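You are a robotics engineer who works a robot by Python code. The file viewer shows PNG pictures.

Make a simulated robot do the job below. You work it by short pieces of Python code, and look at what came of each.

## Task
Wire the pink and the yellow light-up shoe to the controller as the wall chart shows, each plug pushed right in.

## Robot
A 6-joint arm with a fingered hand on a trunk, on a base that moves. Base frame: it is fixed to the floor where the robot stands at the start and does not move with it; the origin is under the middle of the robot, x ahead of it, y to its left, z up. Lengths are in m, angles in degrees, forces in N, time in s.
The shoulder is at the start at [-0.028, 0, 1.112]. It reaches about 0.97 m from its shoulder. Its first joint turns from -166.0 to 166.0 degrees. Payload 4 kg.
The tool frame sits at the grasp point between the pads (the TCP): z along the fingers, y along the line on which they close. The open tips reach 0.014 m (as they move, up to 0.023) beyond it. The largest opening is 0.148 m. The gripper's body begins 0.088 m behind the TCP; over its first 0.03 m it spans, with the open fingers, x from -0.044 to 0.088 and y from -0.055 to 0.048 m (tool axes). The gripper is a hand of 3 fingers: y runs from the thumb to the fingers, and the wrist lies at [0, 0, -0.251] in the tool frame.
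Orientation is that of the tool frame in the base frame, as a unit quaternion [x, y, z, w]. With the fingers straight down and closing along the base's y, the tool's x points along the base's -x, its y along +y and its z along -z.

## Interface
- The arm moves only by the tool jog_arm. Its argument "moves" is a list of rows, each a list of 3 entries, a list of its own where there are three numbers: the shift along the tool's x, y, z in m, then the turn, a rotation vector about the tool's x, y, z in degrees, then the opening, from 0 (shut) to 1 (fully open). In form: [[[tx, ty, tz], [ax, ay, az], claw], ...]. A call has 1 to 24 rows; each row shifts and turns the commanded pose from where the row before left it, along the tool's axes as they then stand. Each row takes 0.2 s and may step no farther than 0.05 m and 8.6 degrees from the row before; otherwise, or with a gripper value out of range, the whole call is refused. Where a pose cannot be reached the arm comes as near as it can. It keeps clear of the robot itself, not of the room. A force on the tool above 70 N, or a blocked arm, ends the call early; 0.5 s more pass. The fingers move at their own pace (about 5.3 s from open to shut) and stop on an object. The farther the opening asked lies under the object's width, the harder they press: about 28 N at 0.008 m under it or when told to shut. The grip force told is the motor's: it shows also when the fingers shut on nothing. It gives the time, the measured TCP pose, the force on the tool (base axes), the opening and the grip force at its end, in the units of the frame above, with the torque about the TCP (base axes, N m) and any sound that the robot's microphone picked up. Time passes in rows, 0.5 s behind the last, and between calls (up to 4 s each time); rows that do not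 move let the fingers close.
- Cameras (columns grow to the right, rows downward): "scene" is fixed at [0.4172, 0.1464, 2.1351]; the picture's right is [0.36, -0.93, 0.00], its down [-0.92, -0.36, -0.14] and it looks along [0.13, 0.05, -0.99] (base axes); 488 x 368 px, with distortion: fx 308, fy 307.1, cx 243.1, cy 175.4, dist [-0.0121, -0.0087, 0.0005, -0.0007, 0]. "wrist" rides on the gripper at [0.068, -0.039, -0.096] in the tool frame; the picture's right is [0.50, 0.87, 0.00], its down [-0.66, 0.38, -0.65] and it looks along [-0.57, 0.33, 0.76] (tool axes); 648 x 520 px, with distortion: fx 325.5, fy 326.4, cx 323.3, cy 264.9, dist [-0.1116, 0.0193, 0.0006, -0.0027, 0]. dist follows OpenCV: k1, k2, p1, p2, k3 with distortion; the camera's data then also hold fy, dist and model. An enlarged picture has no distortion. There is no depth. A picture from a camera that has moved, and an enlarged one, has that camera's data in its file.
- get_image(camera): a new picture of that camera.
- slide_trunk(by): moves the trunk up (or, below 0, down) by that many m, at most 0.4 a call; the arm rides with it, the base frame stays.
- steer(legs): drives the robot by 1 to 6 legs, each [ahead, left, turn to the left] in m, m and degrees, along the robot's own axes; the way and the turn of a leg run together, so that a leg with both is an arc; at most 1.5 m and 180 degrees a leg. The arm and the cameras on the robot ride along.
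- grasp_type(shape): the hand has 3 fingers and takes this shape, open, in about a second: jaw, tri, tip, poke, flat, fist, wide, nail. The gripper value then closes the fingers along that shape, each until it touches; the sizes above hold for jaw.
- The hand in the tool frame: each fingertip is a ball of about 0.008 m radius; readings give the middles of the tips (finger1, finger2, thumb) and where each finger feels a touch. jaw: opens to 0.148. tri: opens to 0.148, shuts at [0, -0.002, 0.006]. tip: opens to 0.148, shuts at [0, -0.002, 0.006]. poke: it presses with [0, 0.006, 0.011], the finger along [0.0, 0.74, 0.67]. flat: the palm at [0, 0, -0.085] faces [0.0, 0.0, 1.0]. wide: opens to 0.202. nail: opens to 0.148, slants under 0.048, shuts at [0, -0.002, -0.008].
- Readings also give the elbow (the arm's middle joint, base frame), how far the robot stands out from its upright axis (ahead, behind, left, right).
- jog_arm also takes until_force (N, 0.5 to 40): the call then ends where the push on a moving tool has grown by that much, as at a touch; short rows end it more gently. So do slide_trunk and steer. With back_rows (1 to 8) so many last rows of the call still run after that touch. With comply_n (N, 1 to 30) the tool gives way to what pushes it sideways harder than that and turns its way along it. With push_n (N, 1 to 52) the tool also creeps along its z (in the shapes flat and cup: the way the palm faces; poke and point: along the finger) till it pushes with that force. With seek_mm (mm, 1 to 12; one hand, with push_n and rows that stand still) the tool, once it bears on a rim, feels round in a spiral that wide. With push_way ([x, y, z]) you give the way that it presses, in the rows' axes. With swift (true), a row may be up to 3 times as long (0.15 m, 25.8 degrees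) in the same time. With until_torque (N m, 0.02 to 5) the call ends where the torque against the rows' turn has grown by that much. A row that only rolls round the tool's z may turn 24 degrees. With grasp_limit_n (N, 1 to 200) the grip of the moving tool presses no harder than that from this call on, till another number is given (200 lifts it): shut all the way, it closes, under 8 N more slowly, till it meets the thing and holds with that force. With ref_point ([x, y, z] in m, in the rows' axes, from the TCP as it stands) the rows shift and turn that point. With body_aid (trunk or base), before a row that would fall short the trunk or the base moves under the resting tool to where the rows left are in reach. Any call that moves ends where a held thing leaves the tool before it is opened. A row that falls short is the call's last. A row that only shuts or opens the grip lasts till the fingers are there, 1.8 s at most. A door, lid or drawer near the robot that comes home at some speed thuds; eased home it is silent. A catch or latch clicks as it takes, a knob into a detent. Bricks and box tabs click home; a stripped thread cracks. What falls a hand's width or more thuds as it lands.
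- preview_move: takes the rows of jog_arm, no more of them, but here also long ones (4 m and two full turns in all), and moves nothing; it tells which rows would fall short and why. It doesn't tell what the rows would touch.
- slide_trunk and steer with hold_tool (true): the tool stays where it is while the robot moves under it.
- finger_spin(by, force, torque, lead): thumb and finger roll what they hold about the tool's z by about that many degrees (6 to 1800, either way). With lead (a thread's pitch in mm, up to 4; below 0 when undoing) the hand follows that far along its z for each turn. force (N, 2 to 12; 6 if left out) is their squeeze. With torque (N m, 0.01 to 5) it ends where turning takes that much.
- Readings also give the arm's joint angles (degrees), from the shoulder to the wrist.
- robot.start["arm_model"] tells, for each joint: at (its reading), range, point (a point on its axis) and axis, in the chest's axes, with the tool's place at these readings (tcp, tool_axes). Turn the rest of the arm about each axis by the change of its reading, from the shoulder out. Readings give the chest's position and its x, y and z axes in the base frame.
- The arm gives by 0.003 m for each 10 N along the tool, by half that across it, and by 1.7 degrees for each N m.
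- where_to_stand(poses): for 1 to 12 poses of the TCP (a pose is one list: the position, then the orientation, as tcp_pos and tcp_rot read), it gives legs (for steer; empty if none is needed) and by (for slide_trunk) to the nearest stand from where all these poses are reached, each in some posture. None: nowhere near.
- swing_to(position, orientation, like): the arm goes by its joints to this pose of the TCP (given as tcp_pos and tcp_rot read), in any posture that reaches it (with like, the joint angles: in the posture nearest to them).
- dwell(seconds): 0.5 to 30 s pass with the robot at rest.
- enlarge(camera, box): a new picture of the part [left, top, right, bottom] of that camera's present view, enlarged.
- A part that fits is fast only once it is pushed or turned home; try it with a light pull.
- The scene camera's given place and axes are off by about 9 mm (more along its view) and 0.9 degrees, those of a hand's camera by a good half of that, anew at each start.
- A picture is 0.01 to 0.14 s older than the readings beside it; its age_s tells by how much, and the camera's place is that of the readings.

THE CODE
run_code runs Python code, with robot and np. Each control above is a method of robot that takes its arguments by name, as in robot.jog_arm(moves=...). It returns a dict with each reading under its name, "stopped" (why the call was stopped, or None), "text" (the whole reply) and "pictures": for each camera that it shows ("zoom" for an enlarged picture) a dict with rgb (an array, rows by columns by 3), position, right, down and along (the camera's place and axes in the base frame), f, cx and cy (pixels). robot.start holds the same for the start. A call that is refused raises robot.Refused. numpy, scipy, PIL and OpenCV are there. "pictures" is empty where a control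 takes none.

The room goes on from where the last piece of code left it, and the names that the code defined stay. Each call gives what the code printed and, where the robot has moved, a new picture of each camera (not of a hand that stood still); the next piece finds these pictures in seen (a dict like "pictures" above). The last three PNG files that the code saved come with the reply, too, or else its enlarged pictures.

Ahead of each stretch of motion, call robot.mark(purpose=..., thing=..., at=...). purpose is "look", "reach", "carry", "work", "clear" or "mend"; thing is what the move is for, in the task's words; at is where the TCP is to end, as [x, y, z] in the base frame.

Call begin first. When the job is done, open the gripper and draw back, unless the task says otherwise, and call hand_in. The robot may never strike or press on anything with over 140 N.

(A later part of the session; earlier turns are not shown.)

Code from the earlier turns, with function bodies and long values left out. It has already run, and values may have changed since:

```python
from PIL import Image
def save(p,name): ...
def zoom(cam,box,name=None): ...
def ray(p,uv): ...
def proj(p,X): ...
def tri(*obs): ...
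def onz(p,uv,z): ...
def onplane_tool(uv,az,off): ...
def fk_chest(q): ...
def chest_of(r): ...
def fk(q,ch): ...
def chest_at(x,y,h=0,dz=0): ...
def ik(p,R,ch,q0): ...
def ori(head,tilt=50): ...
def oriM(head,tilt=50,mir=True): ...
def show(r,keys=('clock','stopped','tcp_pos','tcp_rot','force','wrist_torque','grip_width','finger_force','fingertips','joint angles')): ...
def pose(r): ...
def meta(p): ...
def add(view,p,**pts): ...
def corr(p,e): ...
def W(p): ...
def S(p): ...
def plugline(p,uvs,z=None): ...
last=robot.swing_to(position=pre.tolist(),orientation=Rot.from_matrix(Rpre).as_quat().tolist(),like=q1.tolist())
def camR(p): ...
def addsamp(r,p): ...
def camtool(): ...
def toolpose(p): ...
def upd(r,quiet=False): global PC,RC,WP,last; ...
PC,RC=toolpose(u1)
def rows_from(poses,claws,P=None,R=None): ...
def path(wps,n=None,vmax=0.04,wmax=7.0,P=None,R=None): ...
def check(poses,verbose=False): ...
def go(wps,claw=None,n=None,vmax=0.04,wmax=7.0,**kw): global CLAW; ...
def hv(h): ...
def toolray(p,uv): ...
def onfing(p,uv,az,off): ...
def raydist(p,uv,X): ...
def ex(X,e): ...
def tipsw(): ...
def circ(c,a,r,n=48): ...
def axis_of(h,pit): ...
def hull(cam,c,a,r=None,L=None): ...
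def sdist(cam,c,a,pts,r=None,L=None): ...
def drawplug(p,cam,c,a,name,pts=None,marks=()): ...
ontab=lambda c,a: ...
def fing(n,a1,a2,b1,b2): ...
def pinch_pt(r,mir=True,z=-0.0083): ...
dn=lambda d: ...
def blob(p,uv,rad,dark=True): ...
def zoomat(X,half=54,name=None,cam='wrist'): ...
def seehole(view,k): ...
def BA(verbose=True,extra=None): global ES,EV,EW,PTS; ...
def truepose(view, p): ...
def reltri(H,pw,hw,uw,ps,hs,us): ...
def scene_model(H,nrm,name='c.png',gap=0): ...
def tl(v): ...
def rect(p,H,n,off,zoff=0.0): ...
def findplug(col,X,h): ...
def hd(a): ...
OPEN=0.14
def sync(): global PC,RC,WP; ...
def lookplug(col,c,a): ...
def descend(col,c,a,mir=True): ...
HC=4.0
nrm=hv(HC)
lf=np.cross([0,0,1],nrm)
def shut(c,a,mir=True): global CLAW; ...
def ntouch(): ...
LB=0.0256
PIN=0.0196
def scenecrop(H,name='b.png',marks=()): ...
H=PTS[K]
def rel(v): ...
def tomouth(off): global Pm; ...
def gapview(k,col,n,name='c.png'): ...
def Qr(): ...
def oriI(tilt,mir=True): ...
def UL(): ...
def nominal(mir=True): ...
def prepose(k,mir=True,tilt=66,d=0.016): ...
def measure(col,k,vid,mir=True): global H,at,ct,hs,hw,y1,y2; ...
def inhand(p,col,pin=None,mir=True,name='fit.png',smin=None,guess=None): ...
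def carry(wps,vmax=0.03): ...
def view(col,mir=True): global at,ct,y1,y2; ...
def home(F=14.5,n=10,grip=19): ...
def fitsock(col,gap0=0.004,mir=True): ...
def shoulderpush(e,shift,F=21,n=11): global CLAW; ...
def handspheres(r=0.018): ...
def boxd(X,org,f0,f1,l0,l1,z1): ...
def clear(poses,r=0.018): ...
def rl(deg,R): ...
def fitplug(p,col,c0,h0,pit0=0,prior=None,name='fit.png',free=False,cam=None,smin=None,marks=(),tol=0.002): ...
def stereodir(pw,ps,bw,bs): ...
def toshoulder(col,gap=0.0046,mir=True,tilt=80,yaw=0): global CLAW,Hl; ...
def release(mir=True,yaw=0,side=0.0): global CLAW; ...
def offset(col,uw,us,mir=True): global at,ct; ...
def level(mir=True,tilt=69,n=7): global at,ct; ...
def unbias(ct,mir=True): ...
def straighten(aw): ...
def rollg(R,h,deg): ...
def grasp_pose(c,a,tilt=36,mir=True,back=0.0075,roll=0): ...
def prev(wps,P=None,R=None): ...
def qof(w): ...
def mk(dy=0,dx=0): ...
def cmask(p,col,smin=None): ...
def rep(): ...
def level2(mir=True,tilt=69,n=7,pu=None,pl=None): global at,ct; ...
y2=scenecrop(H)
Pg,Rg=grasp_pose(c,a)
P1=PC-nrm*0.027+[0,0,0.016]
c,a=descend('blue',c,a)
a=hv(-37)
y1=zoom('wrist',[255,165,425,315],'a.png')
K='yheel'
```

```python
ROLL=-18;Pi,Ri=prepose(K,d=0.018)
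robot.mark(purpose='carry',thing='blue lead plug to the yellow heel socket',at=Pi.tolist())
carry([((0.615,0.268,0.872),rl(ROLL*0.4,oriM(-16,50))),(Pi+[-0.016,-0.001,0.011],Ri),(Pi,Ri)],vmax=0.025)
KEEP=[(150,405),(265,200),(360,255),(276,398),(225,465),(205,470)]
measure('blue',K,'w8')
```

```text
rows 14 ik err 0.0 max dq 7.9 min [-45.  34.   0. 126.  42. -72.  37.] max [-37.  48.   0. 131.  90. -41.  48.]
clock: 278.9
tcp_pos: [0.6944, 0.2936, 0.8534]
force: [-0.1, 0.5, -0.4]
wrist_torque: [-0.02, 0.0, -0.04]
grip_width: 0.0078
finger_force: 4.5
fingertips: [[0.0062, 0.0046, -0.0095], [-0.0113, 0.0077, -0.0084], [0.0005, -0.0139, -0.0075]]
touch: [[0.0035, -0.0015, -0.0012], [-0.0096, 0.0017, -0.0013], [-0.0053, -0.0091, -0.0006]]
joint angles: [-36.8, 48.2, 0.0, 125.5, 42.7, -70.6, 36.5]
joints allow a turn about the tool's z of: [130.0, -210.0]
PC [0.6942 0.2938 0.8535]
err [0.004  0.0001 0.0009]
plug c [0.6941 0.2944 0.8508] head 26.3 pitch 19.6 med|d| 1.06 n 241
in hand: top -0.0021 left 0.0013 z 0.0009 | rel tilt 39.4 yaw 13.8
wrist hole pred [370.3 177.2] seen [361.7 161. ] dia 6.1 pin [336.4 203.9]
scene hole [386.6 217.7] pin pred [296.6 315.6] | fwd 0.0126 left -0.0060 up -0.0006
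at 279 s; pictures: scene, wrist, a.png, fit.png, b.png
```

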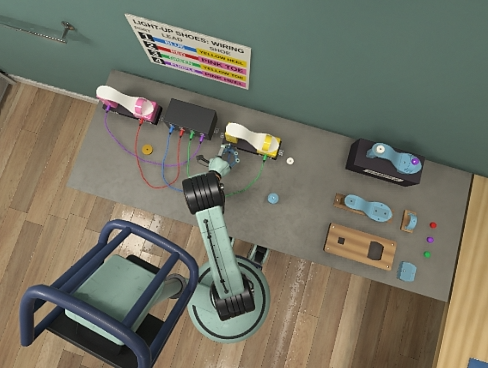

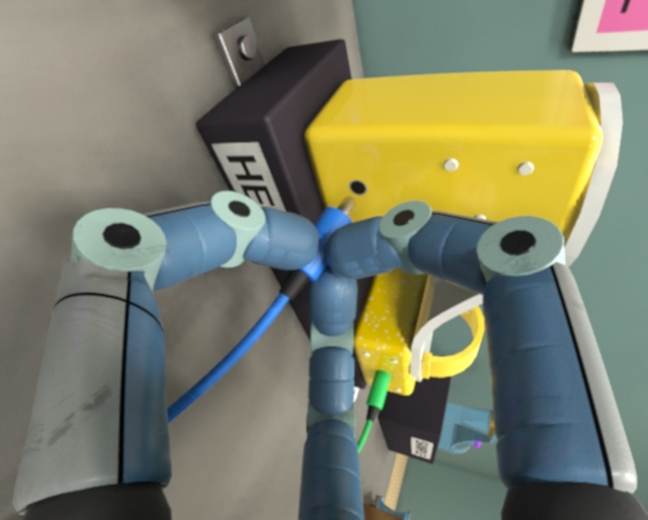

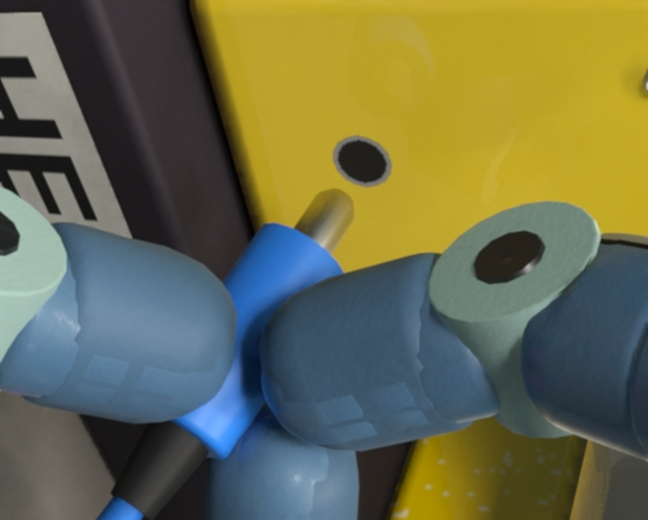

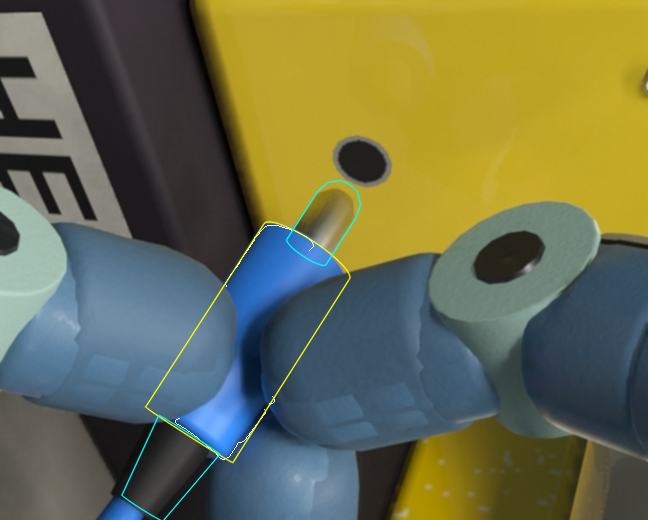

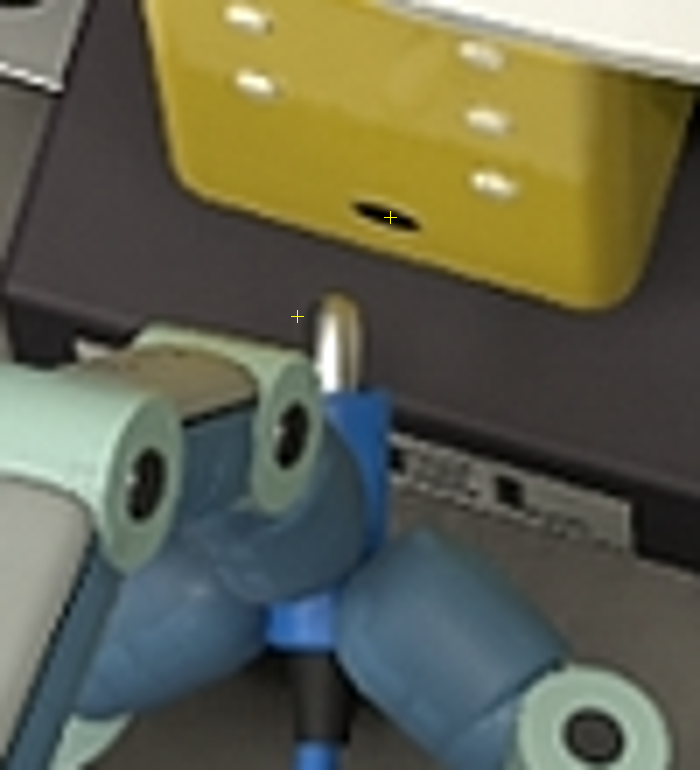

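```python
KEEP=[(165,415),(258,210),(355,262),(264,403),(226,459),(213,460),(200,438)]
uw=np.array([332.5,210.]);us=np.array([338,320.]);hs=np.array([386.5,216.])
ct,at=inhand(y1,'blue',pin=uw,smin=140,guess=(nominal()[0]+0.002*nominal()[1],nominal()[1]))
pin=PC+RC@(ct+at*PIN);o,d=ray(W(y1),hw);Hl=o+d*((H-o)@d);print('wrist only',rel(Hl-pin))
pin2,res=reltri(H,y1,hw,uw,y2,hs,us);print('stereo',res,rel(H-pin2));rep()
cw=PC+RC@ct;aw=RC@at
print('scene pred',[ (proj(S(y2),cw+aw*s)-proj(S(y2),pin)+us).round() for s in (PIN,LB/2,-LB/2,-LB/2-0.01)])
stereodir(uw,us,(131,505),(321,742))
```

```text
plug c [0.695  0.2937 0.8499] head 20.4 pitch 17.7 med|d| 0.69 n 285
in hand: top -0.0028 left 0.0009 z 0.0022 | rel tilt 43.5 yaw 9.4
wrist only fwd 0.0119 left -0.0017 up -0.0002
stereo [0.0001, 0.0001] fwd 0.0117 left -0.0017 up -0.0001
body front to face 0.0172 | nose up 21.8 nose left 9.3
scene pred [array([338., 320.]), array([338., 387.]), array([340., 640.]), array([340., 738.])]
len 0.0431 nose up 20.5 left 7.5 [0.0007, 0.0007] [0.0003, 0.0003]
at 279 s; pictures: fit.png
```

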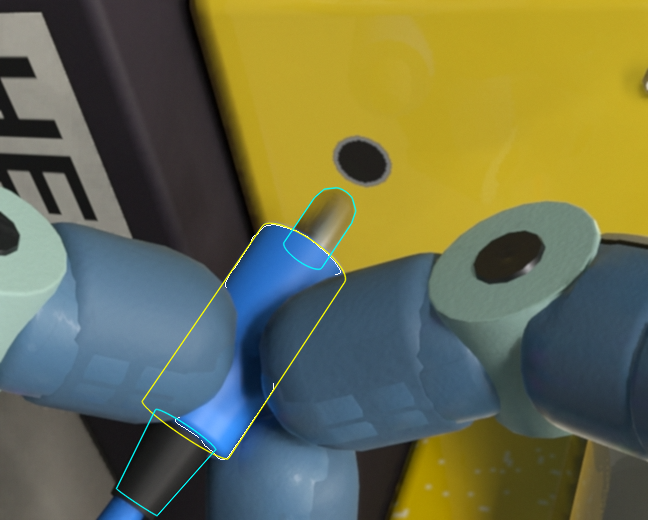

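```python
off=0.2*(Hl-pin)+0.8*(H-pin2)
robot.mark(purpose='work',thing='blue lead plug into the yellow heel socket',at=(PC+off+0.008*nrm).tolist())
tomouth(off)
y1=zoom('wrist',[255,165,425,315],'a.png');y2=scenecrop(H)
```

```text
rows 9 ik err 0.0 max dq 0.3 min [-37.  48.   0. 124.  42. -70.  35.] max [-35.  48.   0. 125.  43. -69.  36.]
clock: 281.8
tcp_pos: [0.7058, 0.2919, 0.8511]
force: [-0.4, -0.2, -0.3]
wrist_torque: [0.0, 0.03, 0.03]
grip_width: 0.0083
finger_force: 7.3
fingertips: [[0.0046, 0.0029, -0.0111], [-0.0113, 0.0077, -0.0084], [0.0005, -0.0139, -0.0075]]
touch: [-, [-0.009, 0.0019, -0.0011], [-0.0053, -0.0096, -0.0014]]
joint angles: [-35.6, 48.4, 0.0, 124.0, 41.7, -69.5, 35.8]
joints allow a turn about the tool's z of: [130.0, -200.0]
stopped in row 9: the force on the tool changed by as much as was asked; the commanded pose now lies on the row's line, as far along as the tool got
PC [0.706  0.2917 0.8522]
err [-0.003  -0.0015 -0.0011] [ 0.0952 -0.0004 -0.0467]
depth of pin centre -8.379915603132478e-05
at 282 s; pictures: scene, wrist, a.png, b.png
```

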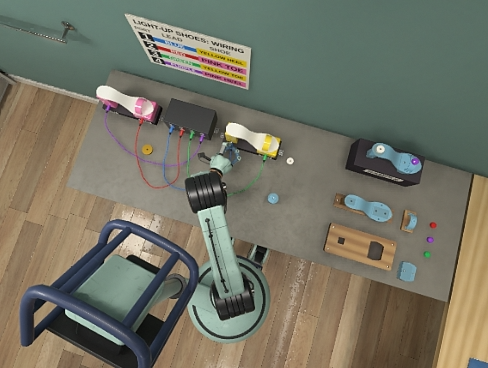

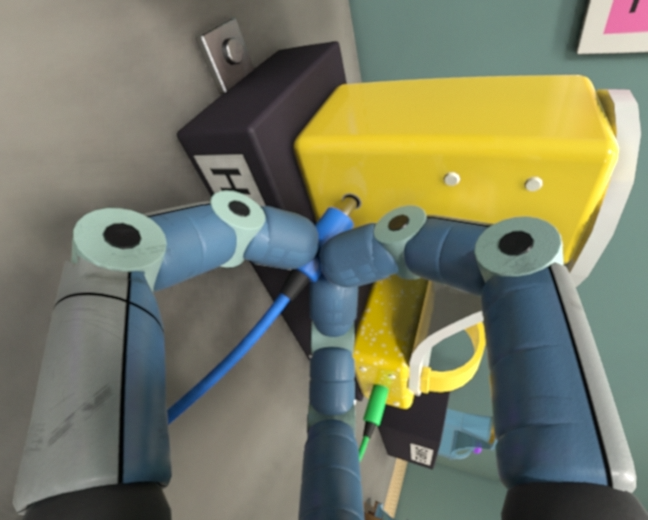

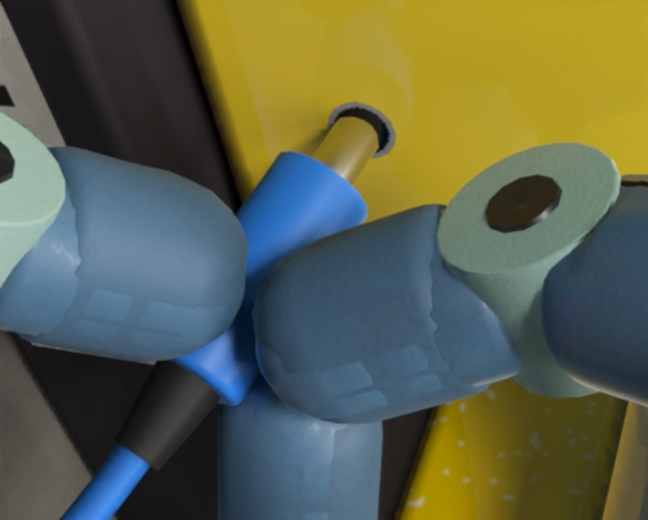

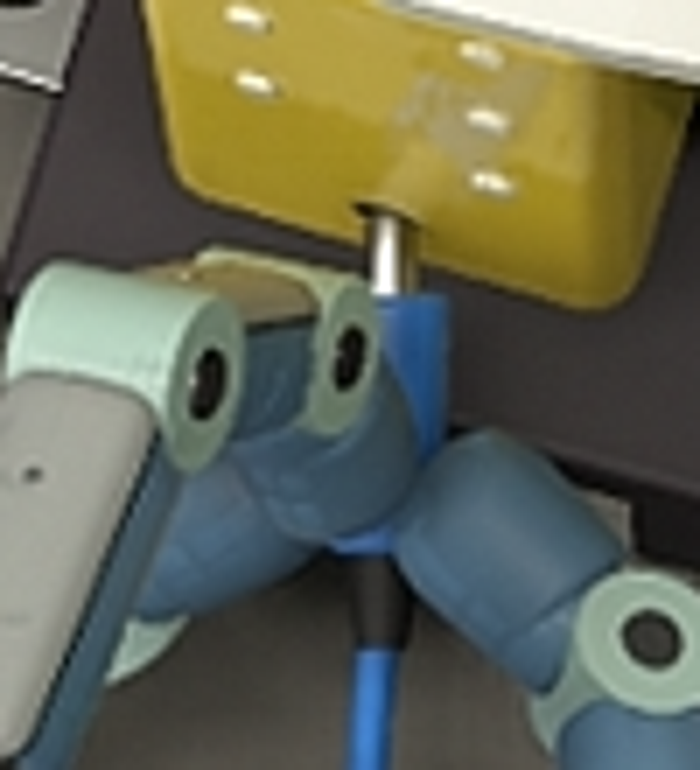

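```python
KEEP=[(165,358),(275,140),(380,200),(260,372),(240,404),(222,406),(210,382)]
ct,at=inhand(y1,'blue',pin=np.array([356,138.]),smin=140,guess=(ct,at));rep()
d_=stereodir((356,138),(390,228),(134,455),(379,650))
pin2,res=reltri(H,y1,(362,130),(356,138),y2,hs,(390,228));print(res,rel(H-pin2))
```

```text
plug c [0.7068 0.2912 0.8488] head 21.3 pitch 19.2 med|d| 0.83 n 279
in hand: top -0.0028 left 0.0005 z 0.0021 | rel tilt 41.7 yaw 9.7
body front to face 0.0058 | nose up 23.5 nose left 9.5
len 0.0430 nose up 21.9 left 7.7 [0.0006, 0.0006] [0.0004, 0.0004]
[0.0001, 0.0001] fwd 0.0009 left 0.0006 up 0.0006
at 282 s; pictures: fit.png
```

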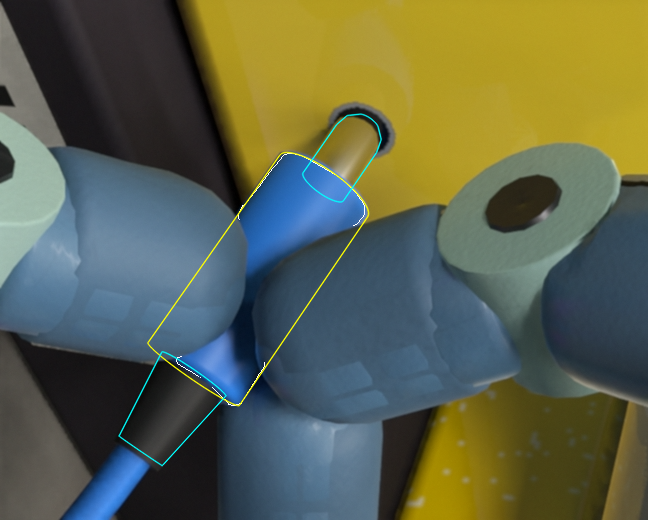

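```python
level2(pu=23.5,pl=7.7,n=8)
sync();y1=zoom('wrist',[255,165,425,315],'a.png');y2=scenecrop(H)
```

```text
shift fwd -0.0000 left 0.0055 up 0.0091
rows 9 ik err 0.0 max dq 0.7 min [-37.  48.   0. 123.  42. -74.  36.] max [-35.  50.   0. 124.  44. -69.  37.]
clock: 284.0
tcp_pos: [0.7076, 0.2974, 0.8613]
force: [-3.6, 0.5, -1.0]
wrist_torque: [-0.01, 0.06, -0.01]
grip_width: 0.0079
finger_force: 7.1
fingertips: [[0.0031, 0.0023, -0.012], [-0.0116, 0.0081, -0.0068], [0.0005, -0.0139, -0.0075]]
touch: [[-0.0004, -0.001, -0.0044], [-0.0103, 0.0012, -0.0027], [-0.0056, -0.0094, -0.0001]]
joint angles: [-37.1, 49.8, 0.0, 122.8, 43.9, -73.9, 36.7]
joints allow a turn about the tool's z of: [130.0, -200.0]
PC [0.7055 0.2972 0.8621]
at 284 s; pictures: scene, wrist, a.png, b.png
```

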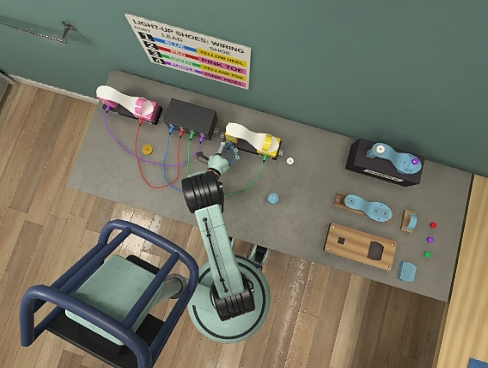

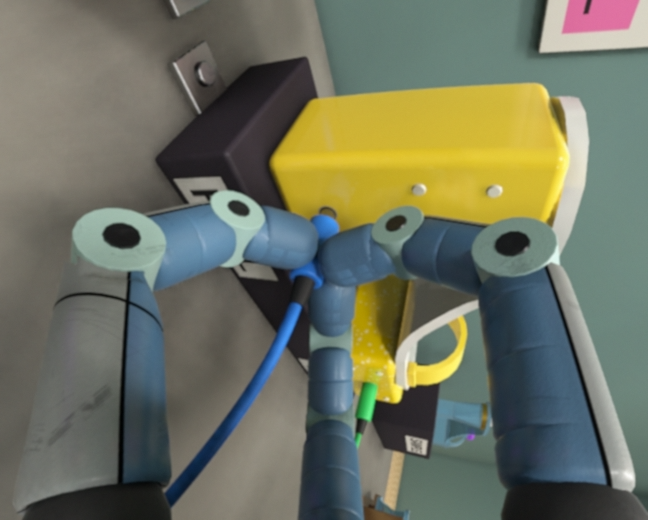

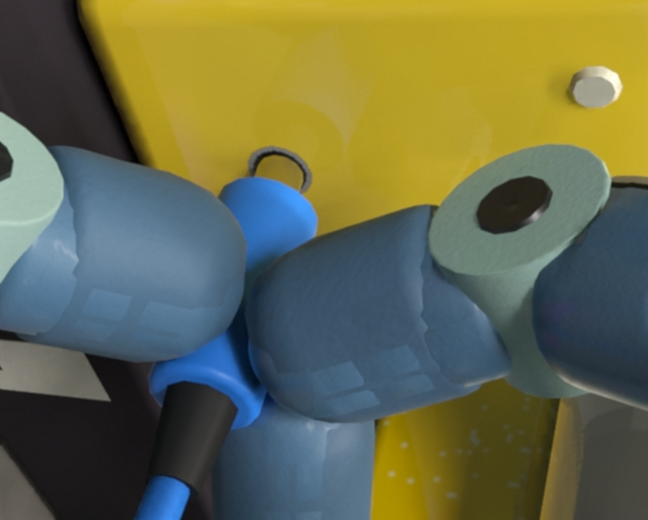

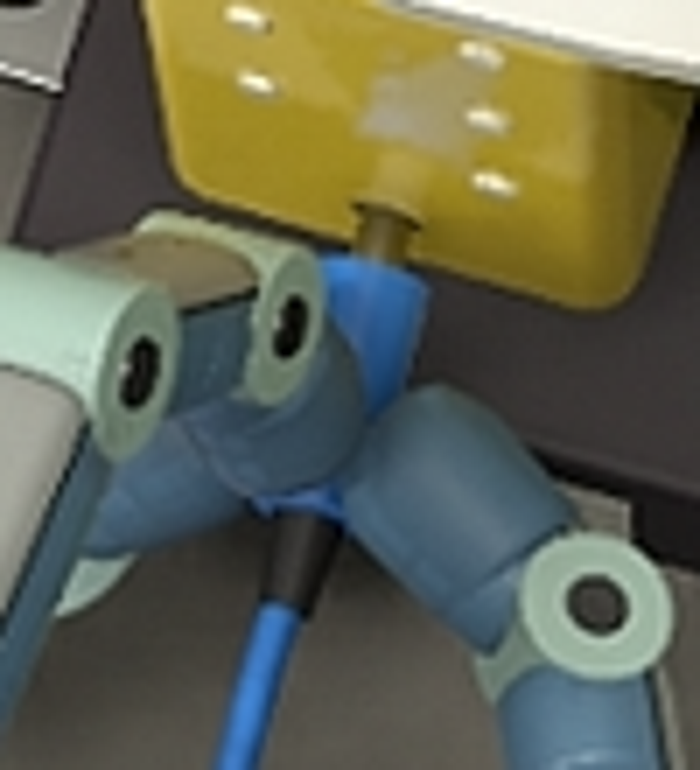

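```python
KEEP=[(143,385),(152,358),(215,180),(270,170),(325,215),(268,395),(255,425),(228,433),(160,410)]
ct,at=inhand(y1,'blue',smin=140,guess=(ct,at),name=None);rep()
d_=stereodir((280,173),(386.5,216),(172,490),(285,608))
if np.degrees(np.arccos(d_@nrm))<5:
    home(F=8,n=6,grip=11)
    sync();y1=zoom('wrist',[255,165,425,315],'a.png');y2=scenecrop(H)
    KEEP=[(135,385),(147,358),(215,180),(270,170),(325,215),(266,397),(252,430),(225,440),(152,420)]
    ct,at=inhand(y1,'blue',smin=140,guess=(ct,at));rep();g=gapview(K,'blue',nrm,name=None)
```

```text
plug c [0.7028 0.2968 0.8575] head 4.4 pitch -3.1 med|d| 0.49 n 251
in hand: top -0.0051 left 0.0011 z -0.0011 | rel tilt 72.0 yaw 4.0
body front to face 0.0081 | nose up -2.8 nose left 1.4
len 0.0427 nose up -0.4 left 3.1 [0.0002, 0.0002] [0.0007, 0.0007]
clock: 285.4
tcp_pos: [0.709, 0.2971, 0.8618]
force: [-6.9, 0.0, -2.2]
mean force: [-5.66, -0.31, -1.91]
wrist_torque: [-0.01, 0.07, 0.01]
grip_width: 0.008
finger_force: 10.6
fingertips: [[0.0031, 0.0023, -0.012], [-0.0127, 0.008, -0.0081], [0.0005, -0.0139, -0.0075]]
touch: [[-0.0018, -0.001, -0.0043], [-0.0102, 0.0011, -0.0019], [-0.005, -0.0089, -0.001]]
joint angles: [-36.9, 49.8, 0.0, 122.6, 43.8, -73.6, 36.5]
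joints allow a turn about the tool's z of: [130.0, -200.0]
PC [0.7064 0.2973 0.8615]
moved fwd 0.0009 left 0.0001 up -0.0006
plug c [0.7037 0.2965 0.8566] head 6.0 pitch -2.4 med|d| 0.63 n 242
in hand: top -0.0056 left 0.0008 z -0.0009 | rel tilt 70.7 yaw 5.4
body front to face 0.0073 | nose up -1.7 nose left 2.7
yheel front edge -0.5  rear edge -31.5  boot end -41.0 mm
at 285 s; pictures: scene, wrist, a.png, b.png, fit.png
```

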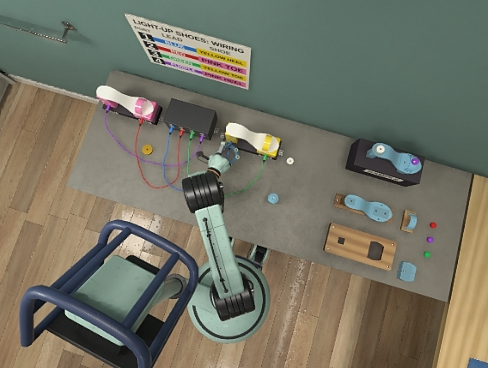

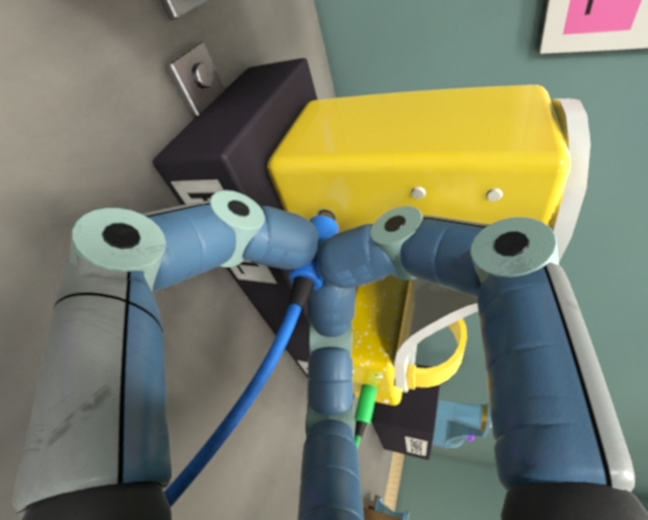

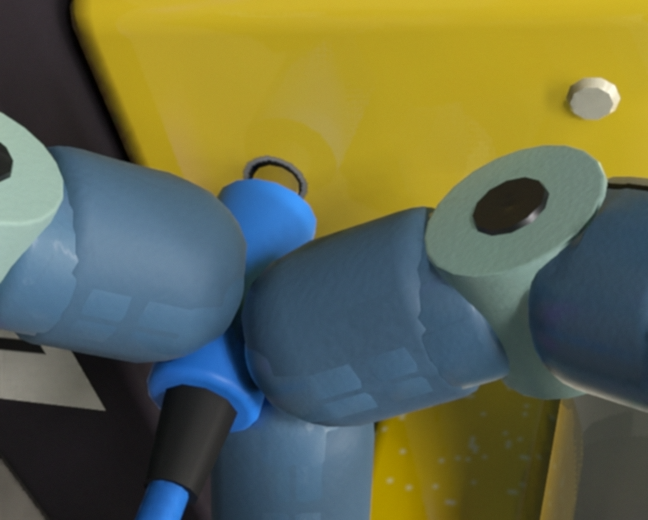

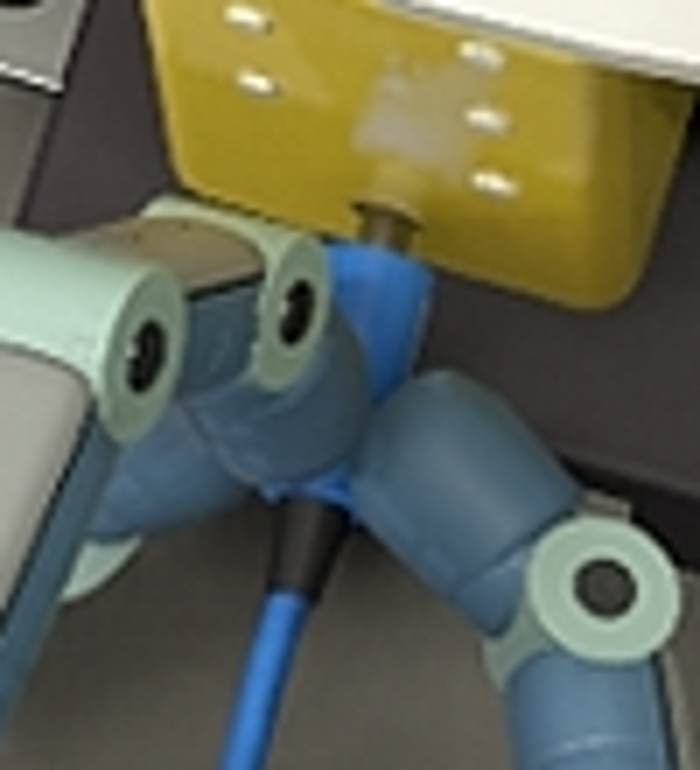

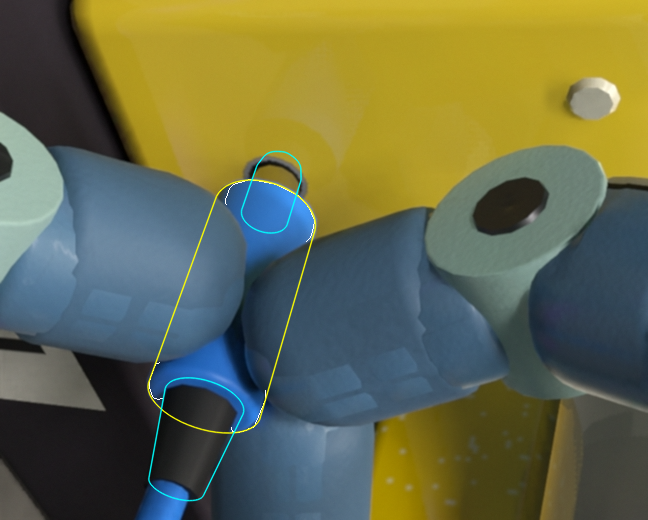

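```python
d_=stereodir((276,182),(386.5,216),(170,495),(293,596))
ct=unbias(ct);at=RC.T@d_;rep()
print('hole by plug vs PTS',rel(PC+RC@ct+d_*(LB/2+0.0052)-H))
KEEP=None;ROLL=-15
e,aw=toshoulder('blue',gap=0.0052,tilt=79)
y2=scenecrop(H);g=gapview(K,'blue',nrm,name=None)
```

```text
len 0.0415 nose up -0.3 left 3.7 [0.0006, 0.0006] [0.0012, 0.0012]
body front to face 0.0070 | nose up -0.3 nose left 3.7
hole by plug vs PTS fwd -0.0018 left 0.0011 up -0.0008
rows 5 ik err 0.0 max dq 6.0 min [-37.  50.   0. 123.  35. -89.  37.] max [-36.  56.   0. 126.  43. -75.  46.]
{'table': (0.01, 4), 'yheel': (0.004, 0)}
clock: 287.5
tcp_pos: [0.6889, 0.2964, 0.8551]
force: [-0.1, -1.0, -0.4]
wrist_torque: [0.0, -0.01, -0.02]
grip_width: 0.0161
finger_force: 0.0
fingertips: [[0.0143, 0.0081, -0.0082], [-0.0138, 0.0082, -0.0071], [0.0002, -0.0161, -0.0081]]
joint angles: [-35.8, 56.5, 0.0, 125.4, 35.4, -89.5, 46.1]
joints allow a turn about the tool's z of: [120.0, -210.0]
PC [0.6899 0.2966 0.855 ]
err fwd 0.0017 left 0.0004 up -0.0004
plug c [0.7063 0.2965 0.8545] head 5.0 pitch 0.2 med|d| 2.43 n 402
to go fwd 0.0011 left -0.0016 up -0.0006
yheel front edge -0.5  rear edge -27.8  boot end -40.8 mm
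at 287 s; pictures: scene, wrist, a.png, fit.png, b.png
```

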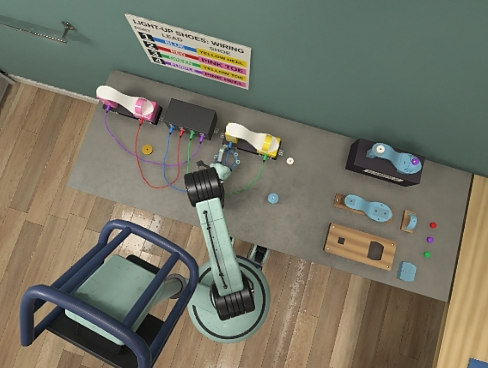

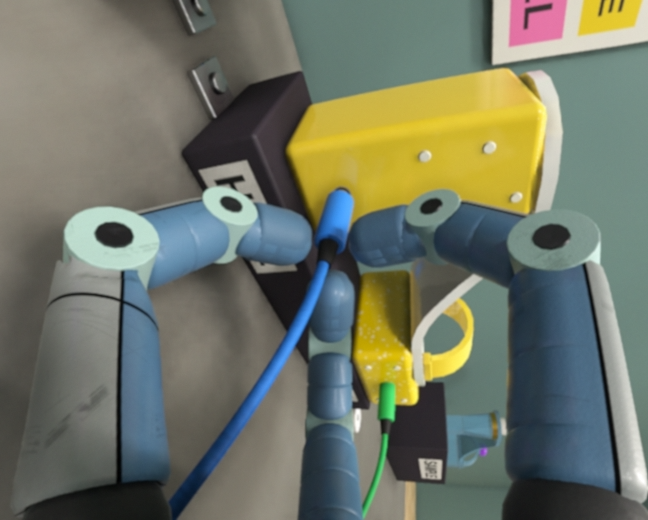

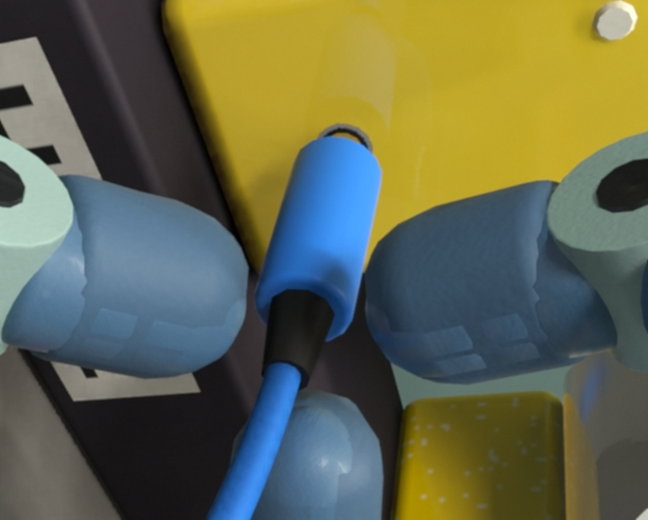

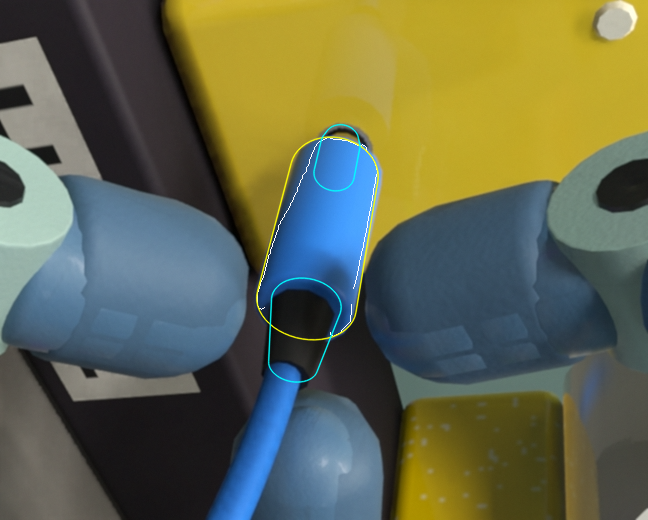

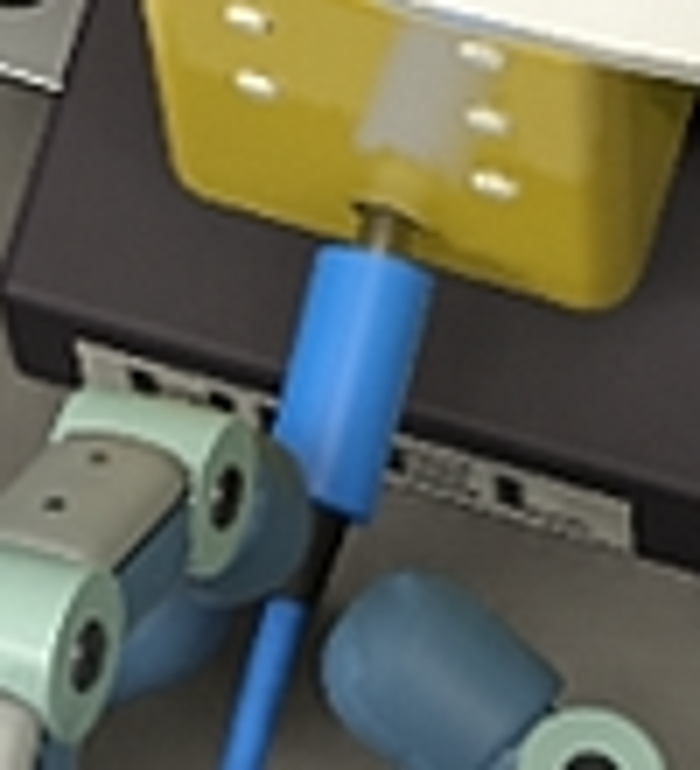

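```python
shoulderpush(nrm*0.001+lf*-0.0009+np.array([0,0,-0.0002]),lf*0.001)
g=gapview(K,'blue',nrm)
```

```text
[[0.0052, 0.0044, -0.0084], [-0.0091, 0.0055, -0.0083], [-0.0005, -0.0079, -0.0085]] [[0.0013, 0.0025, -0.0012], [-0.0042, 0.002, -0.0048], [-0.0011, -0.003, -0.0054]] 0.0009 None
clock: 291.6
tcp_pos: [0.6948, 0.2979, 0.8559]
force: [-22.4, -1.9, 1.1]
mean force: [-15.82, -1.2, 1.55]
wrist_torque: [-0.01, -0.03, -0.05]
grip_width: 0.0034
finger_force: 13.8
fingertips: [[0.0062, 0.0047, -0.0095], [-0.0091, 0.0055, -0.0087], [0.0008, -0.0074, -0.0091]]
touch: [[0.0004, 0.002, -0.0015], [-0.0046, 0.0024, -0.0034], [-0.0026, -0.0024, -0.0027]]
joint angles: [-35.2, 56.5, 0.0, 124.3, 34.8, -88.4, 45.3]
joints allow a turn about the tool's z of: [120.0, -210.0]
heard: snap
PC [0.6961 0.2982 0.8558]
moved fwd 0.0085 left 0.0013 up 0.0020
yheel front edge 0.2  rear edge -25.1  boot end -41.6 mm
at 292 s; pictures: scene, wrist, c.png
```

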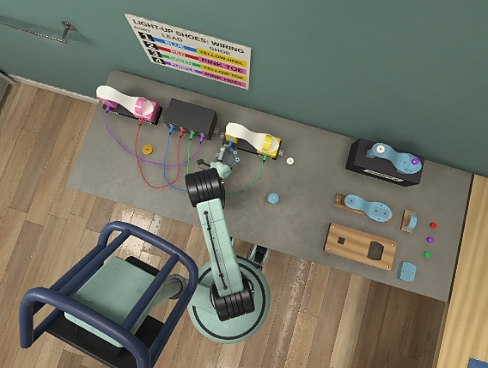

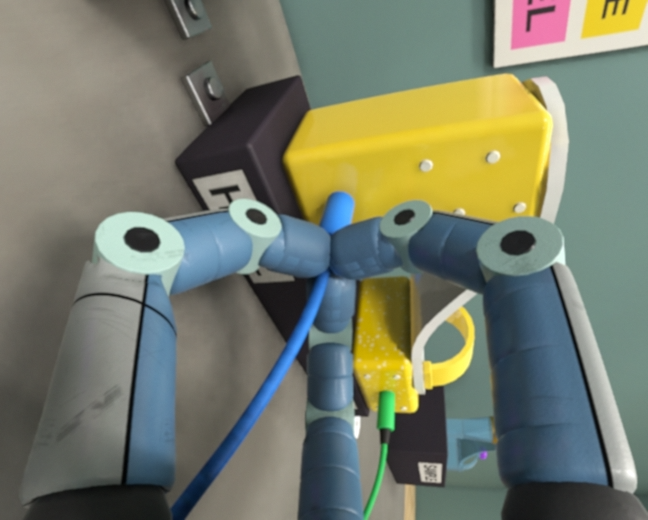

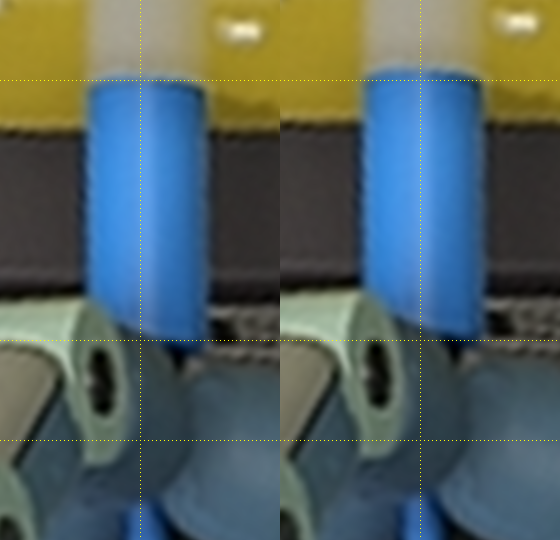

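```python
Pf=np.array([0.575,0.235,1.02]);Rf=oriM(-4,38)
P1=PC-nrm*0.027+[0,0,0.016];R1=rl(ROLL*0.6,oriM(HC,72))
wps=[(P1+[-0.016,-0.001,0.05],rl(-4,oriM(3,62))),(Pf,Rf)]
ps=path(wps,vmax=0.035,P=P1,R=R1);t=prev([(P1,R1)]+ps);print(t);clear(ps);assert t.startswith('every')
robot.mark(purpose='clear',thing='blue lead plug in the yellow heel',at=Pf.tolist())
release(side=0.001)
if ntouch()==0:
    ps=path([(PC+[-0.016,-0.001,0.05],rl(-4,oriM(3,62))),(Pf,Rf)],n=12,vmax=0.035);assert check(ps)
    z0=PC[2];cl=[float(np.clip(OPEN+(p[2]-z0-0.02)*9,OPEN,1.0)) for p,R in ps];CLAW=1.0;cl[-1]=1.0
    upd(robot.jog_arm(moves=rows_from(ps,cl)))
    outs=[gapview(k,col,nrm,name=None)[:,:280] for k,col in [('pheel','purple'),('ptoe','red'),('port1','blue'),('port2','red'),('port3','green'),('port4','purple'),('yheel','blue'),('ytoe','green')]]
    Image.fromarray(np.vstack([np.hstack(outs[:4]),np.hstack(outs[4:])])).save('c.png')
    zoom('scene',[80,60,300,226],'a.png')
```

```text
every row is in reach
{'table': (0.045, 0), 'yheel': (0.042, 0)}
{'table': (0.011, 0), 'yheel': (0.018, 0)}
clock: 293.5
tcp_pos: [0.6772, 0.2968, 0.8684]
force: [-0.6, -0.4, -0.1]
wrist_torque: [-0.01, -0.03, -0.01]
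grip_width: 0.0206
finger_force: 0.0
fingertips: [[0.0156, 0.0088, -0.0078], [-0.0161, 0.0085, -0.0083], [0.0003, -0.0184, -0.0082]]
joint angles: [-37.0, 48.9, 0.0, 130.2, 36.6, -79.9, 49.6]
joints allow a turn about the tool's z of: [120.0, -220.0]
PC [0.6767 0.2958 0.8687]
rows 12 ik err 0.0 max dq 11.5 min [-39.  -2.   0. 131.  37. -79.  -4.] max [-36.  48.   0. 141.  95. -28.  50.]
clock: 296.3
tcp_pos: [0.5762, 0.2337, 1.0214]
force: [0.2, 0.5, -0.4]
wrist_torque: [-0.02, -0.03, 0.0]
grip_width: 0.1478
finger_force: 0.1
fingertips: [[0.0712, 0.0405, 0.0054], [-0.0706, 0.041, 0.006], [-0.0008, -0.0835, 0.006]]
joint angles: [-35.6, -2.6, 0.0, 141.3, 94.9, -27.2, -4.5]
joints allow a turn about the tool's z of: [170.0, -160.0]
PC [0.5777 0.2336 1.0218]
pheel front edge 0.2  rear edge -26.2  boot end -36.1 mm
ptoe front edge 0.3  rear edge -25.9  boot end -35.9 mm
port1 front edge 0.4  rear edge -25.6  boot end -35.6 mm
port2 front edge 0.0  rear edge -26.6  boot end -36.9 mm
port3 front edge 0.1  rear edge -26.3  boot end -36.3 mm
port4 front edge 0.1  rear edge -26.2  boot end -36.3 mm
yheel front edge 0.0  rear edge -26.3  boot end -36.3 mm
ytoe front edge 0.3  rear edge -25.8  boot end -35.8 mm
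at 296 s; pictures: scene, wrist, c.png, a.png
```

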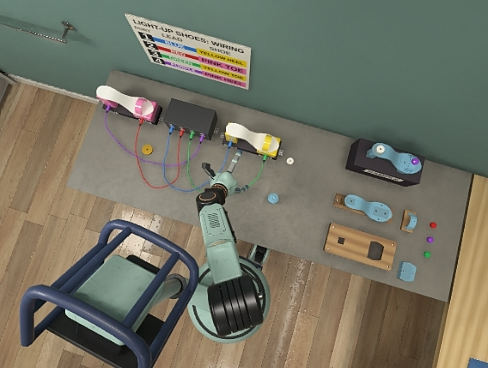

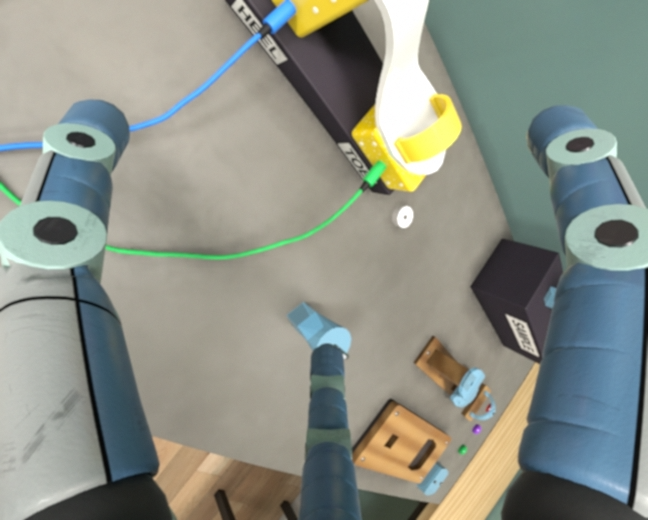

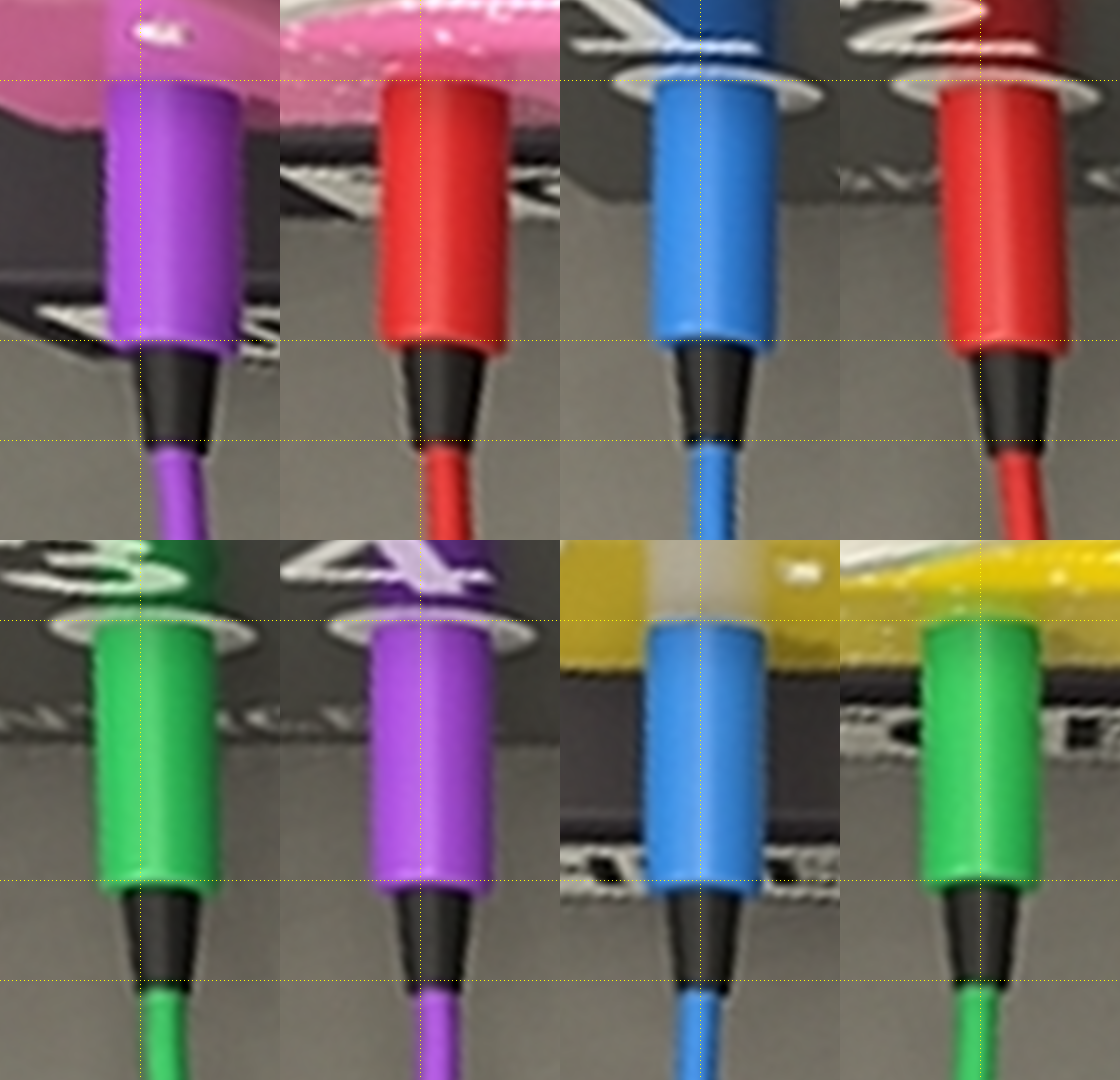

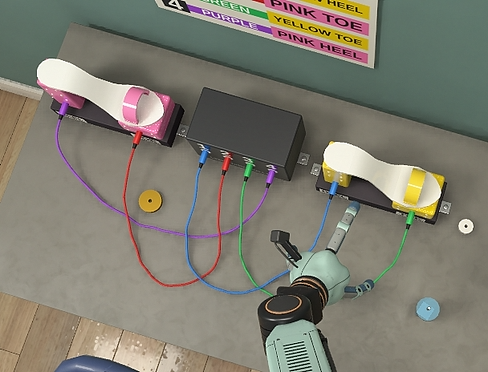

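```python
now=robot.get_image(camera='scene')['pictures']['scene']['rgb'];st=robot.start['pictures']['scene']['rgb']
Image.fromarray(np.vstack([st[60:310,60:480],now[60:310,60:480]])).resize((1050,1250),Image.LANCZOS).save('a.png')
zoom('scene',[120,5,256,108],'b.png');zoom('scene',[160,112,216,154],'c.png');
```

```text
at 296 s; pictures: a.png, b.png, c.png
```

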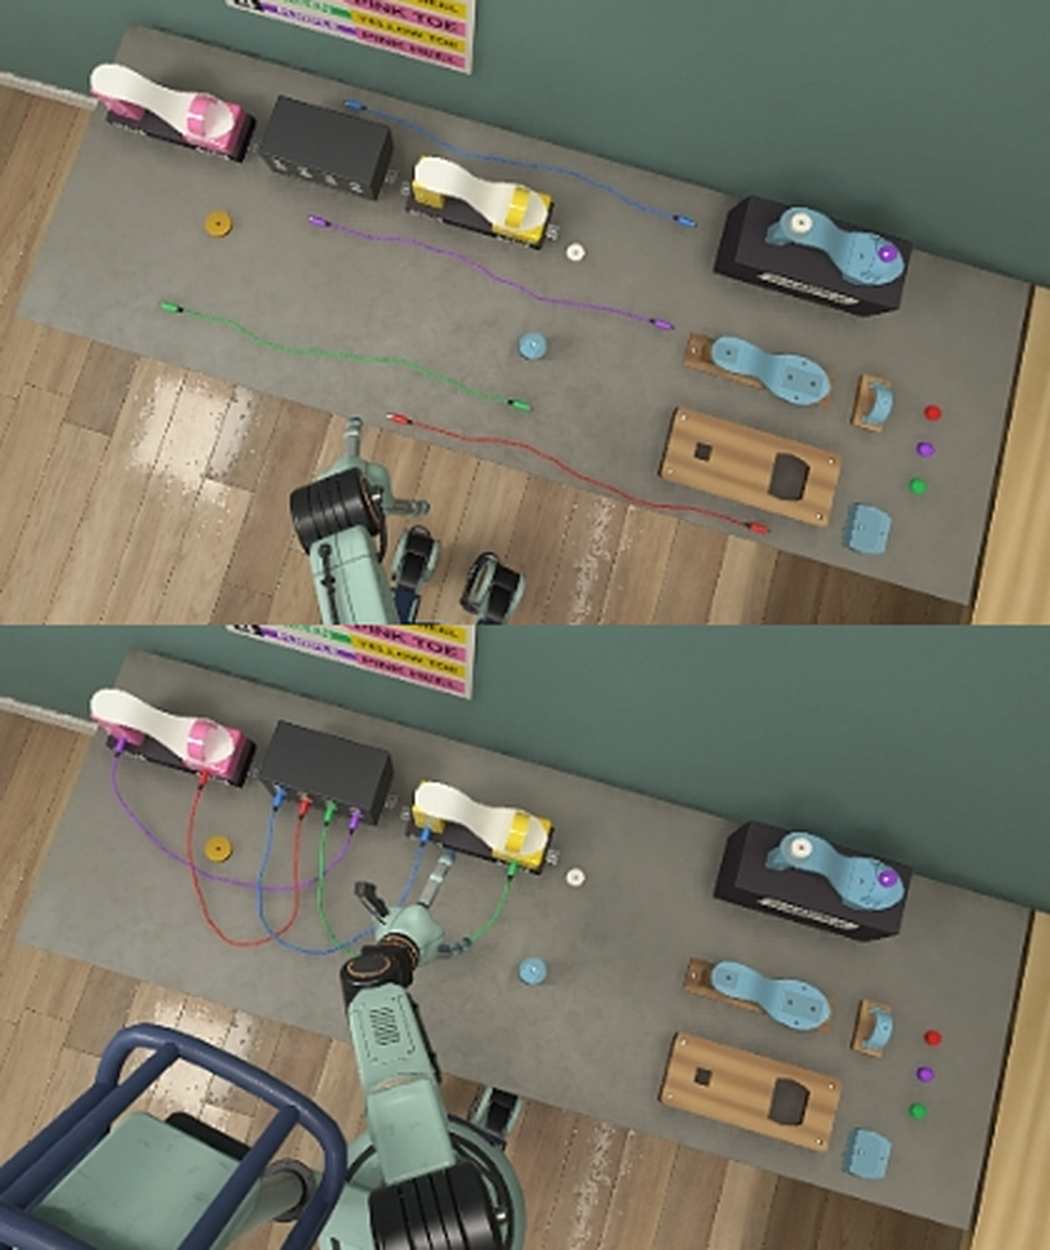

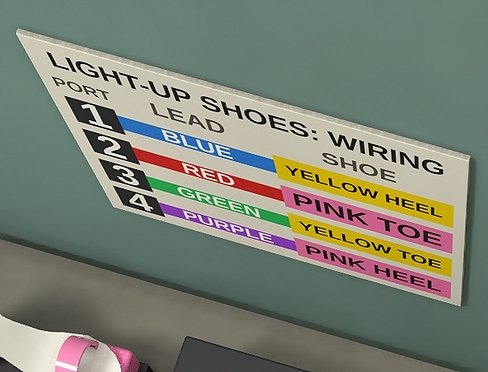

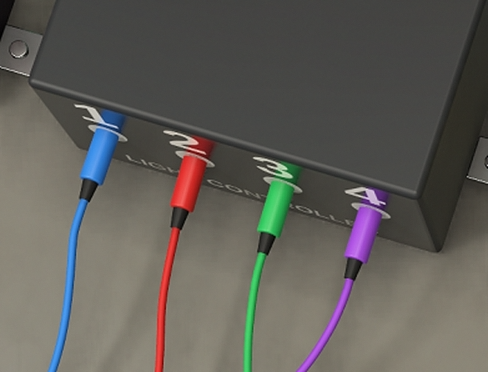

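Request:
hand_in()

```text
Handed in.
```

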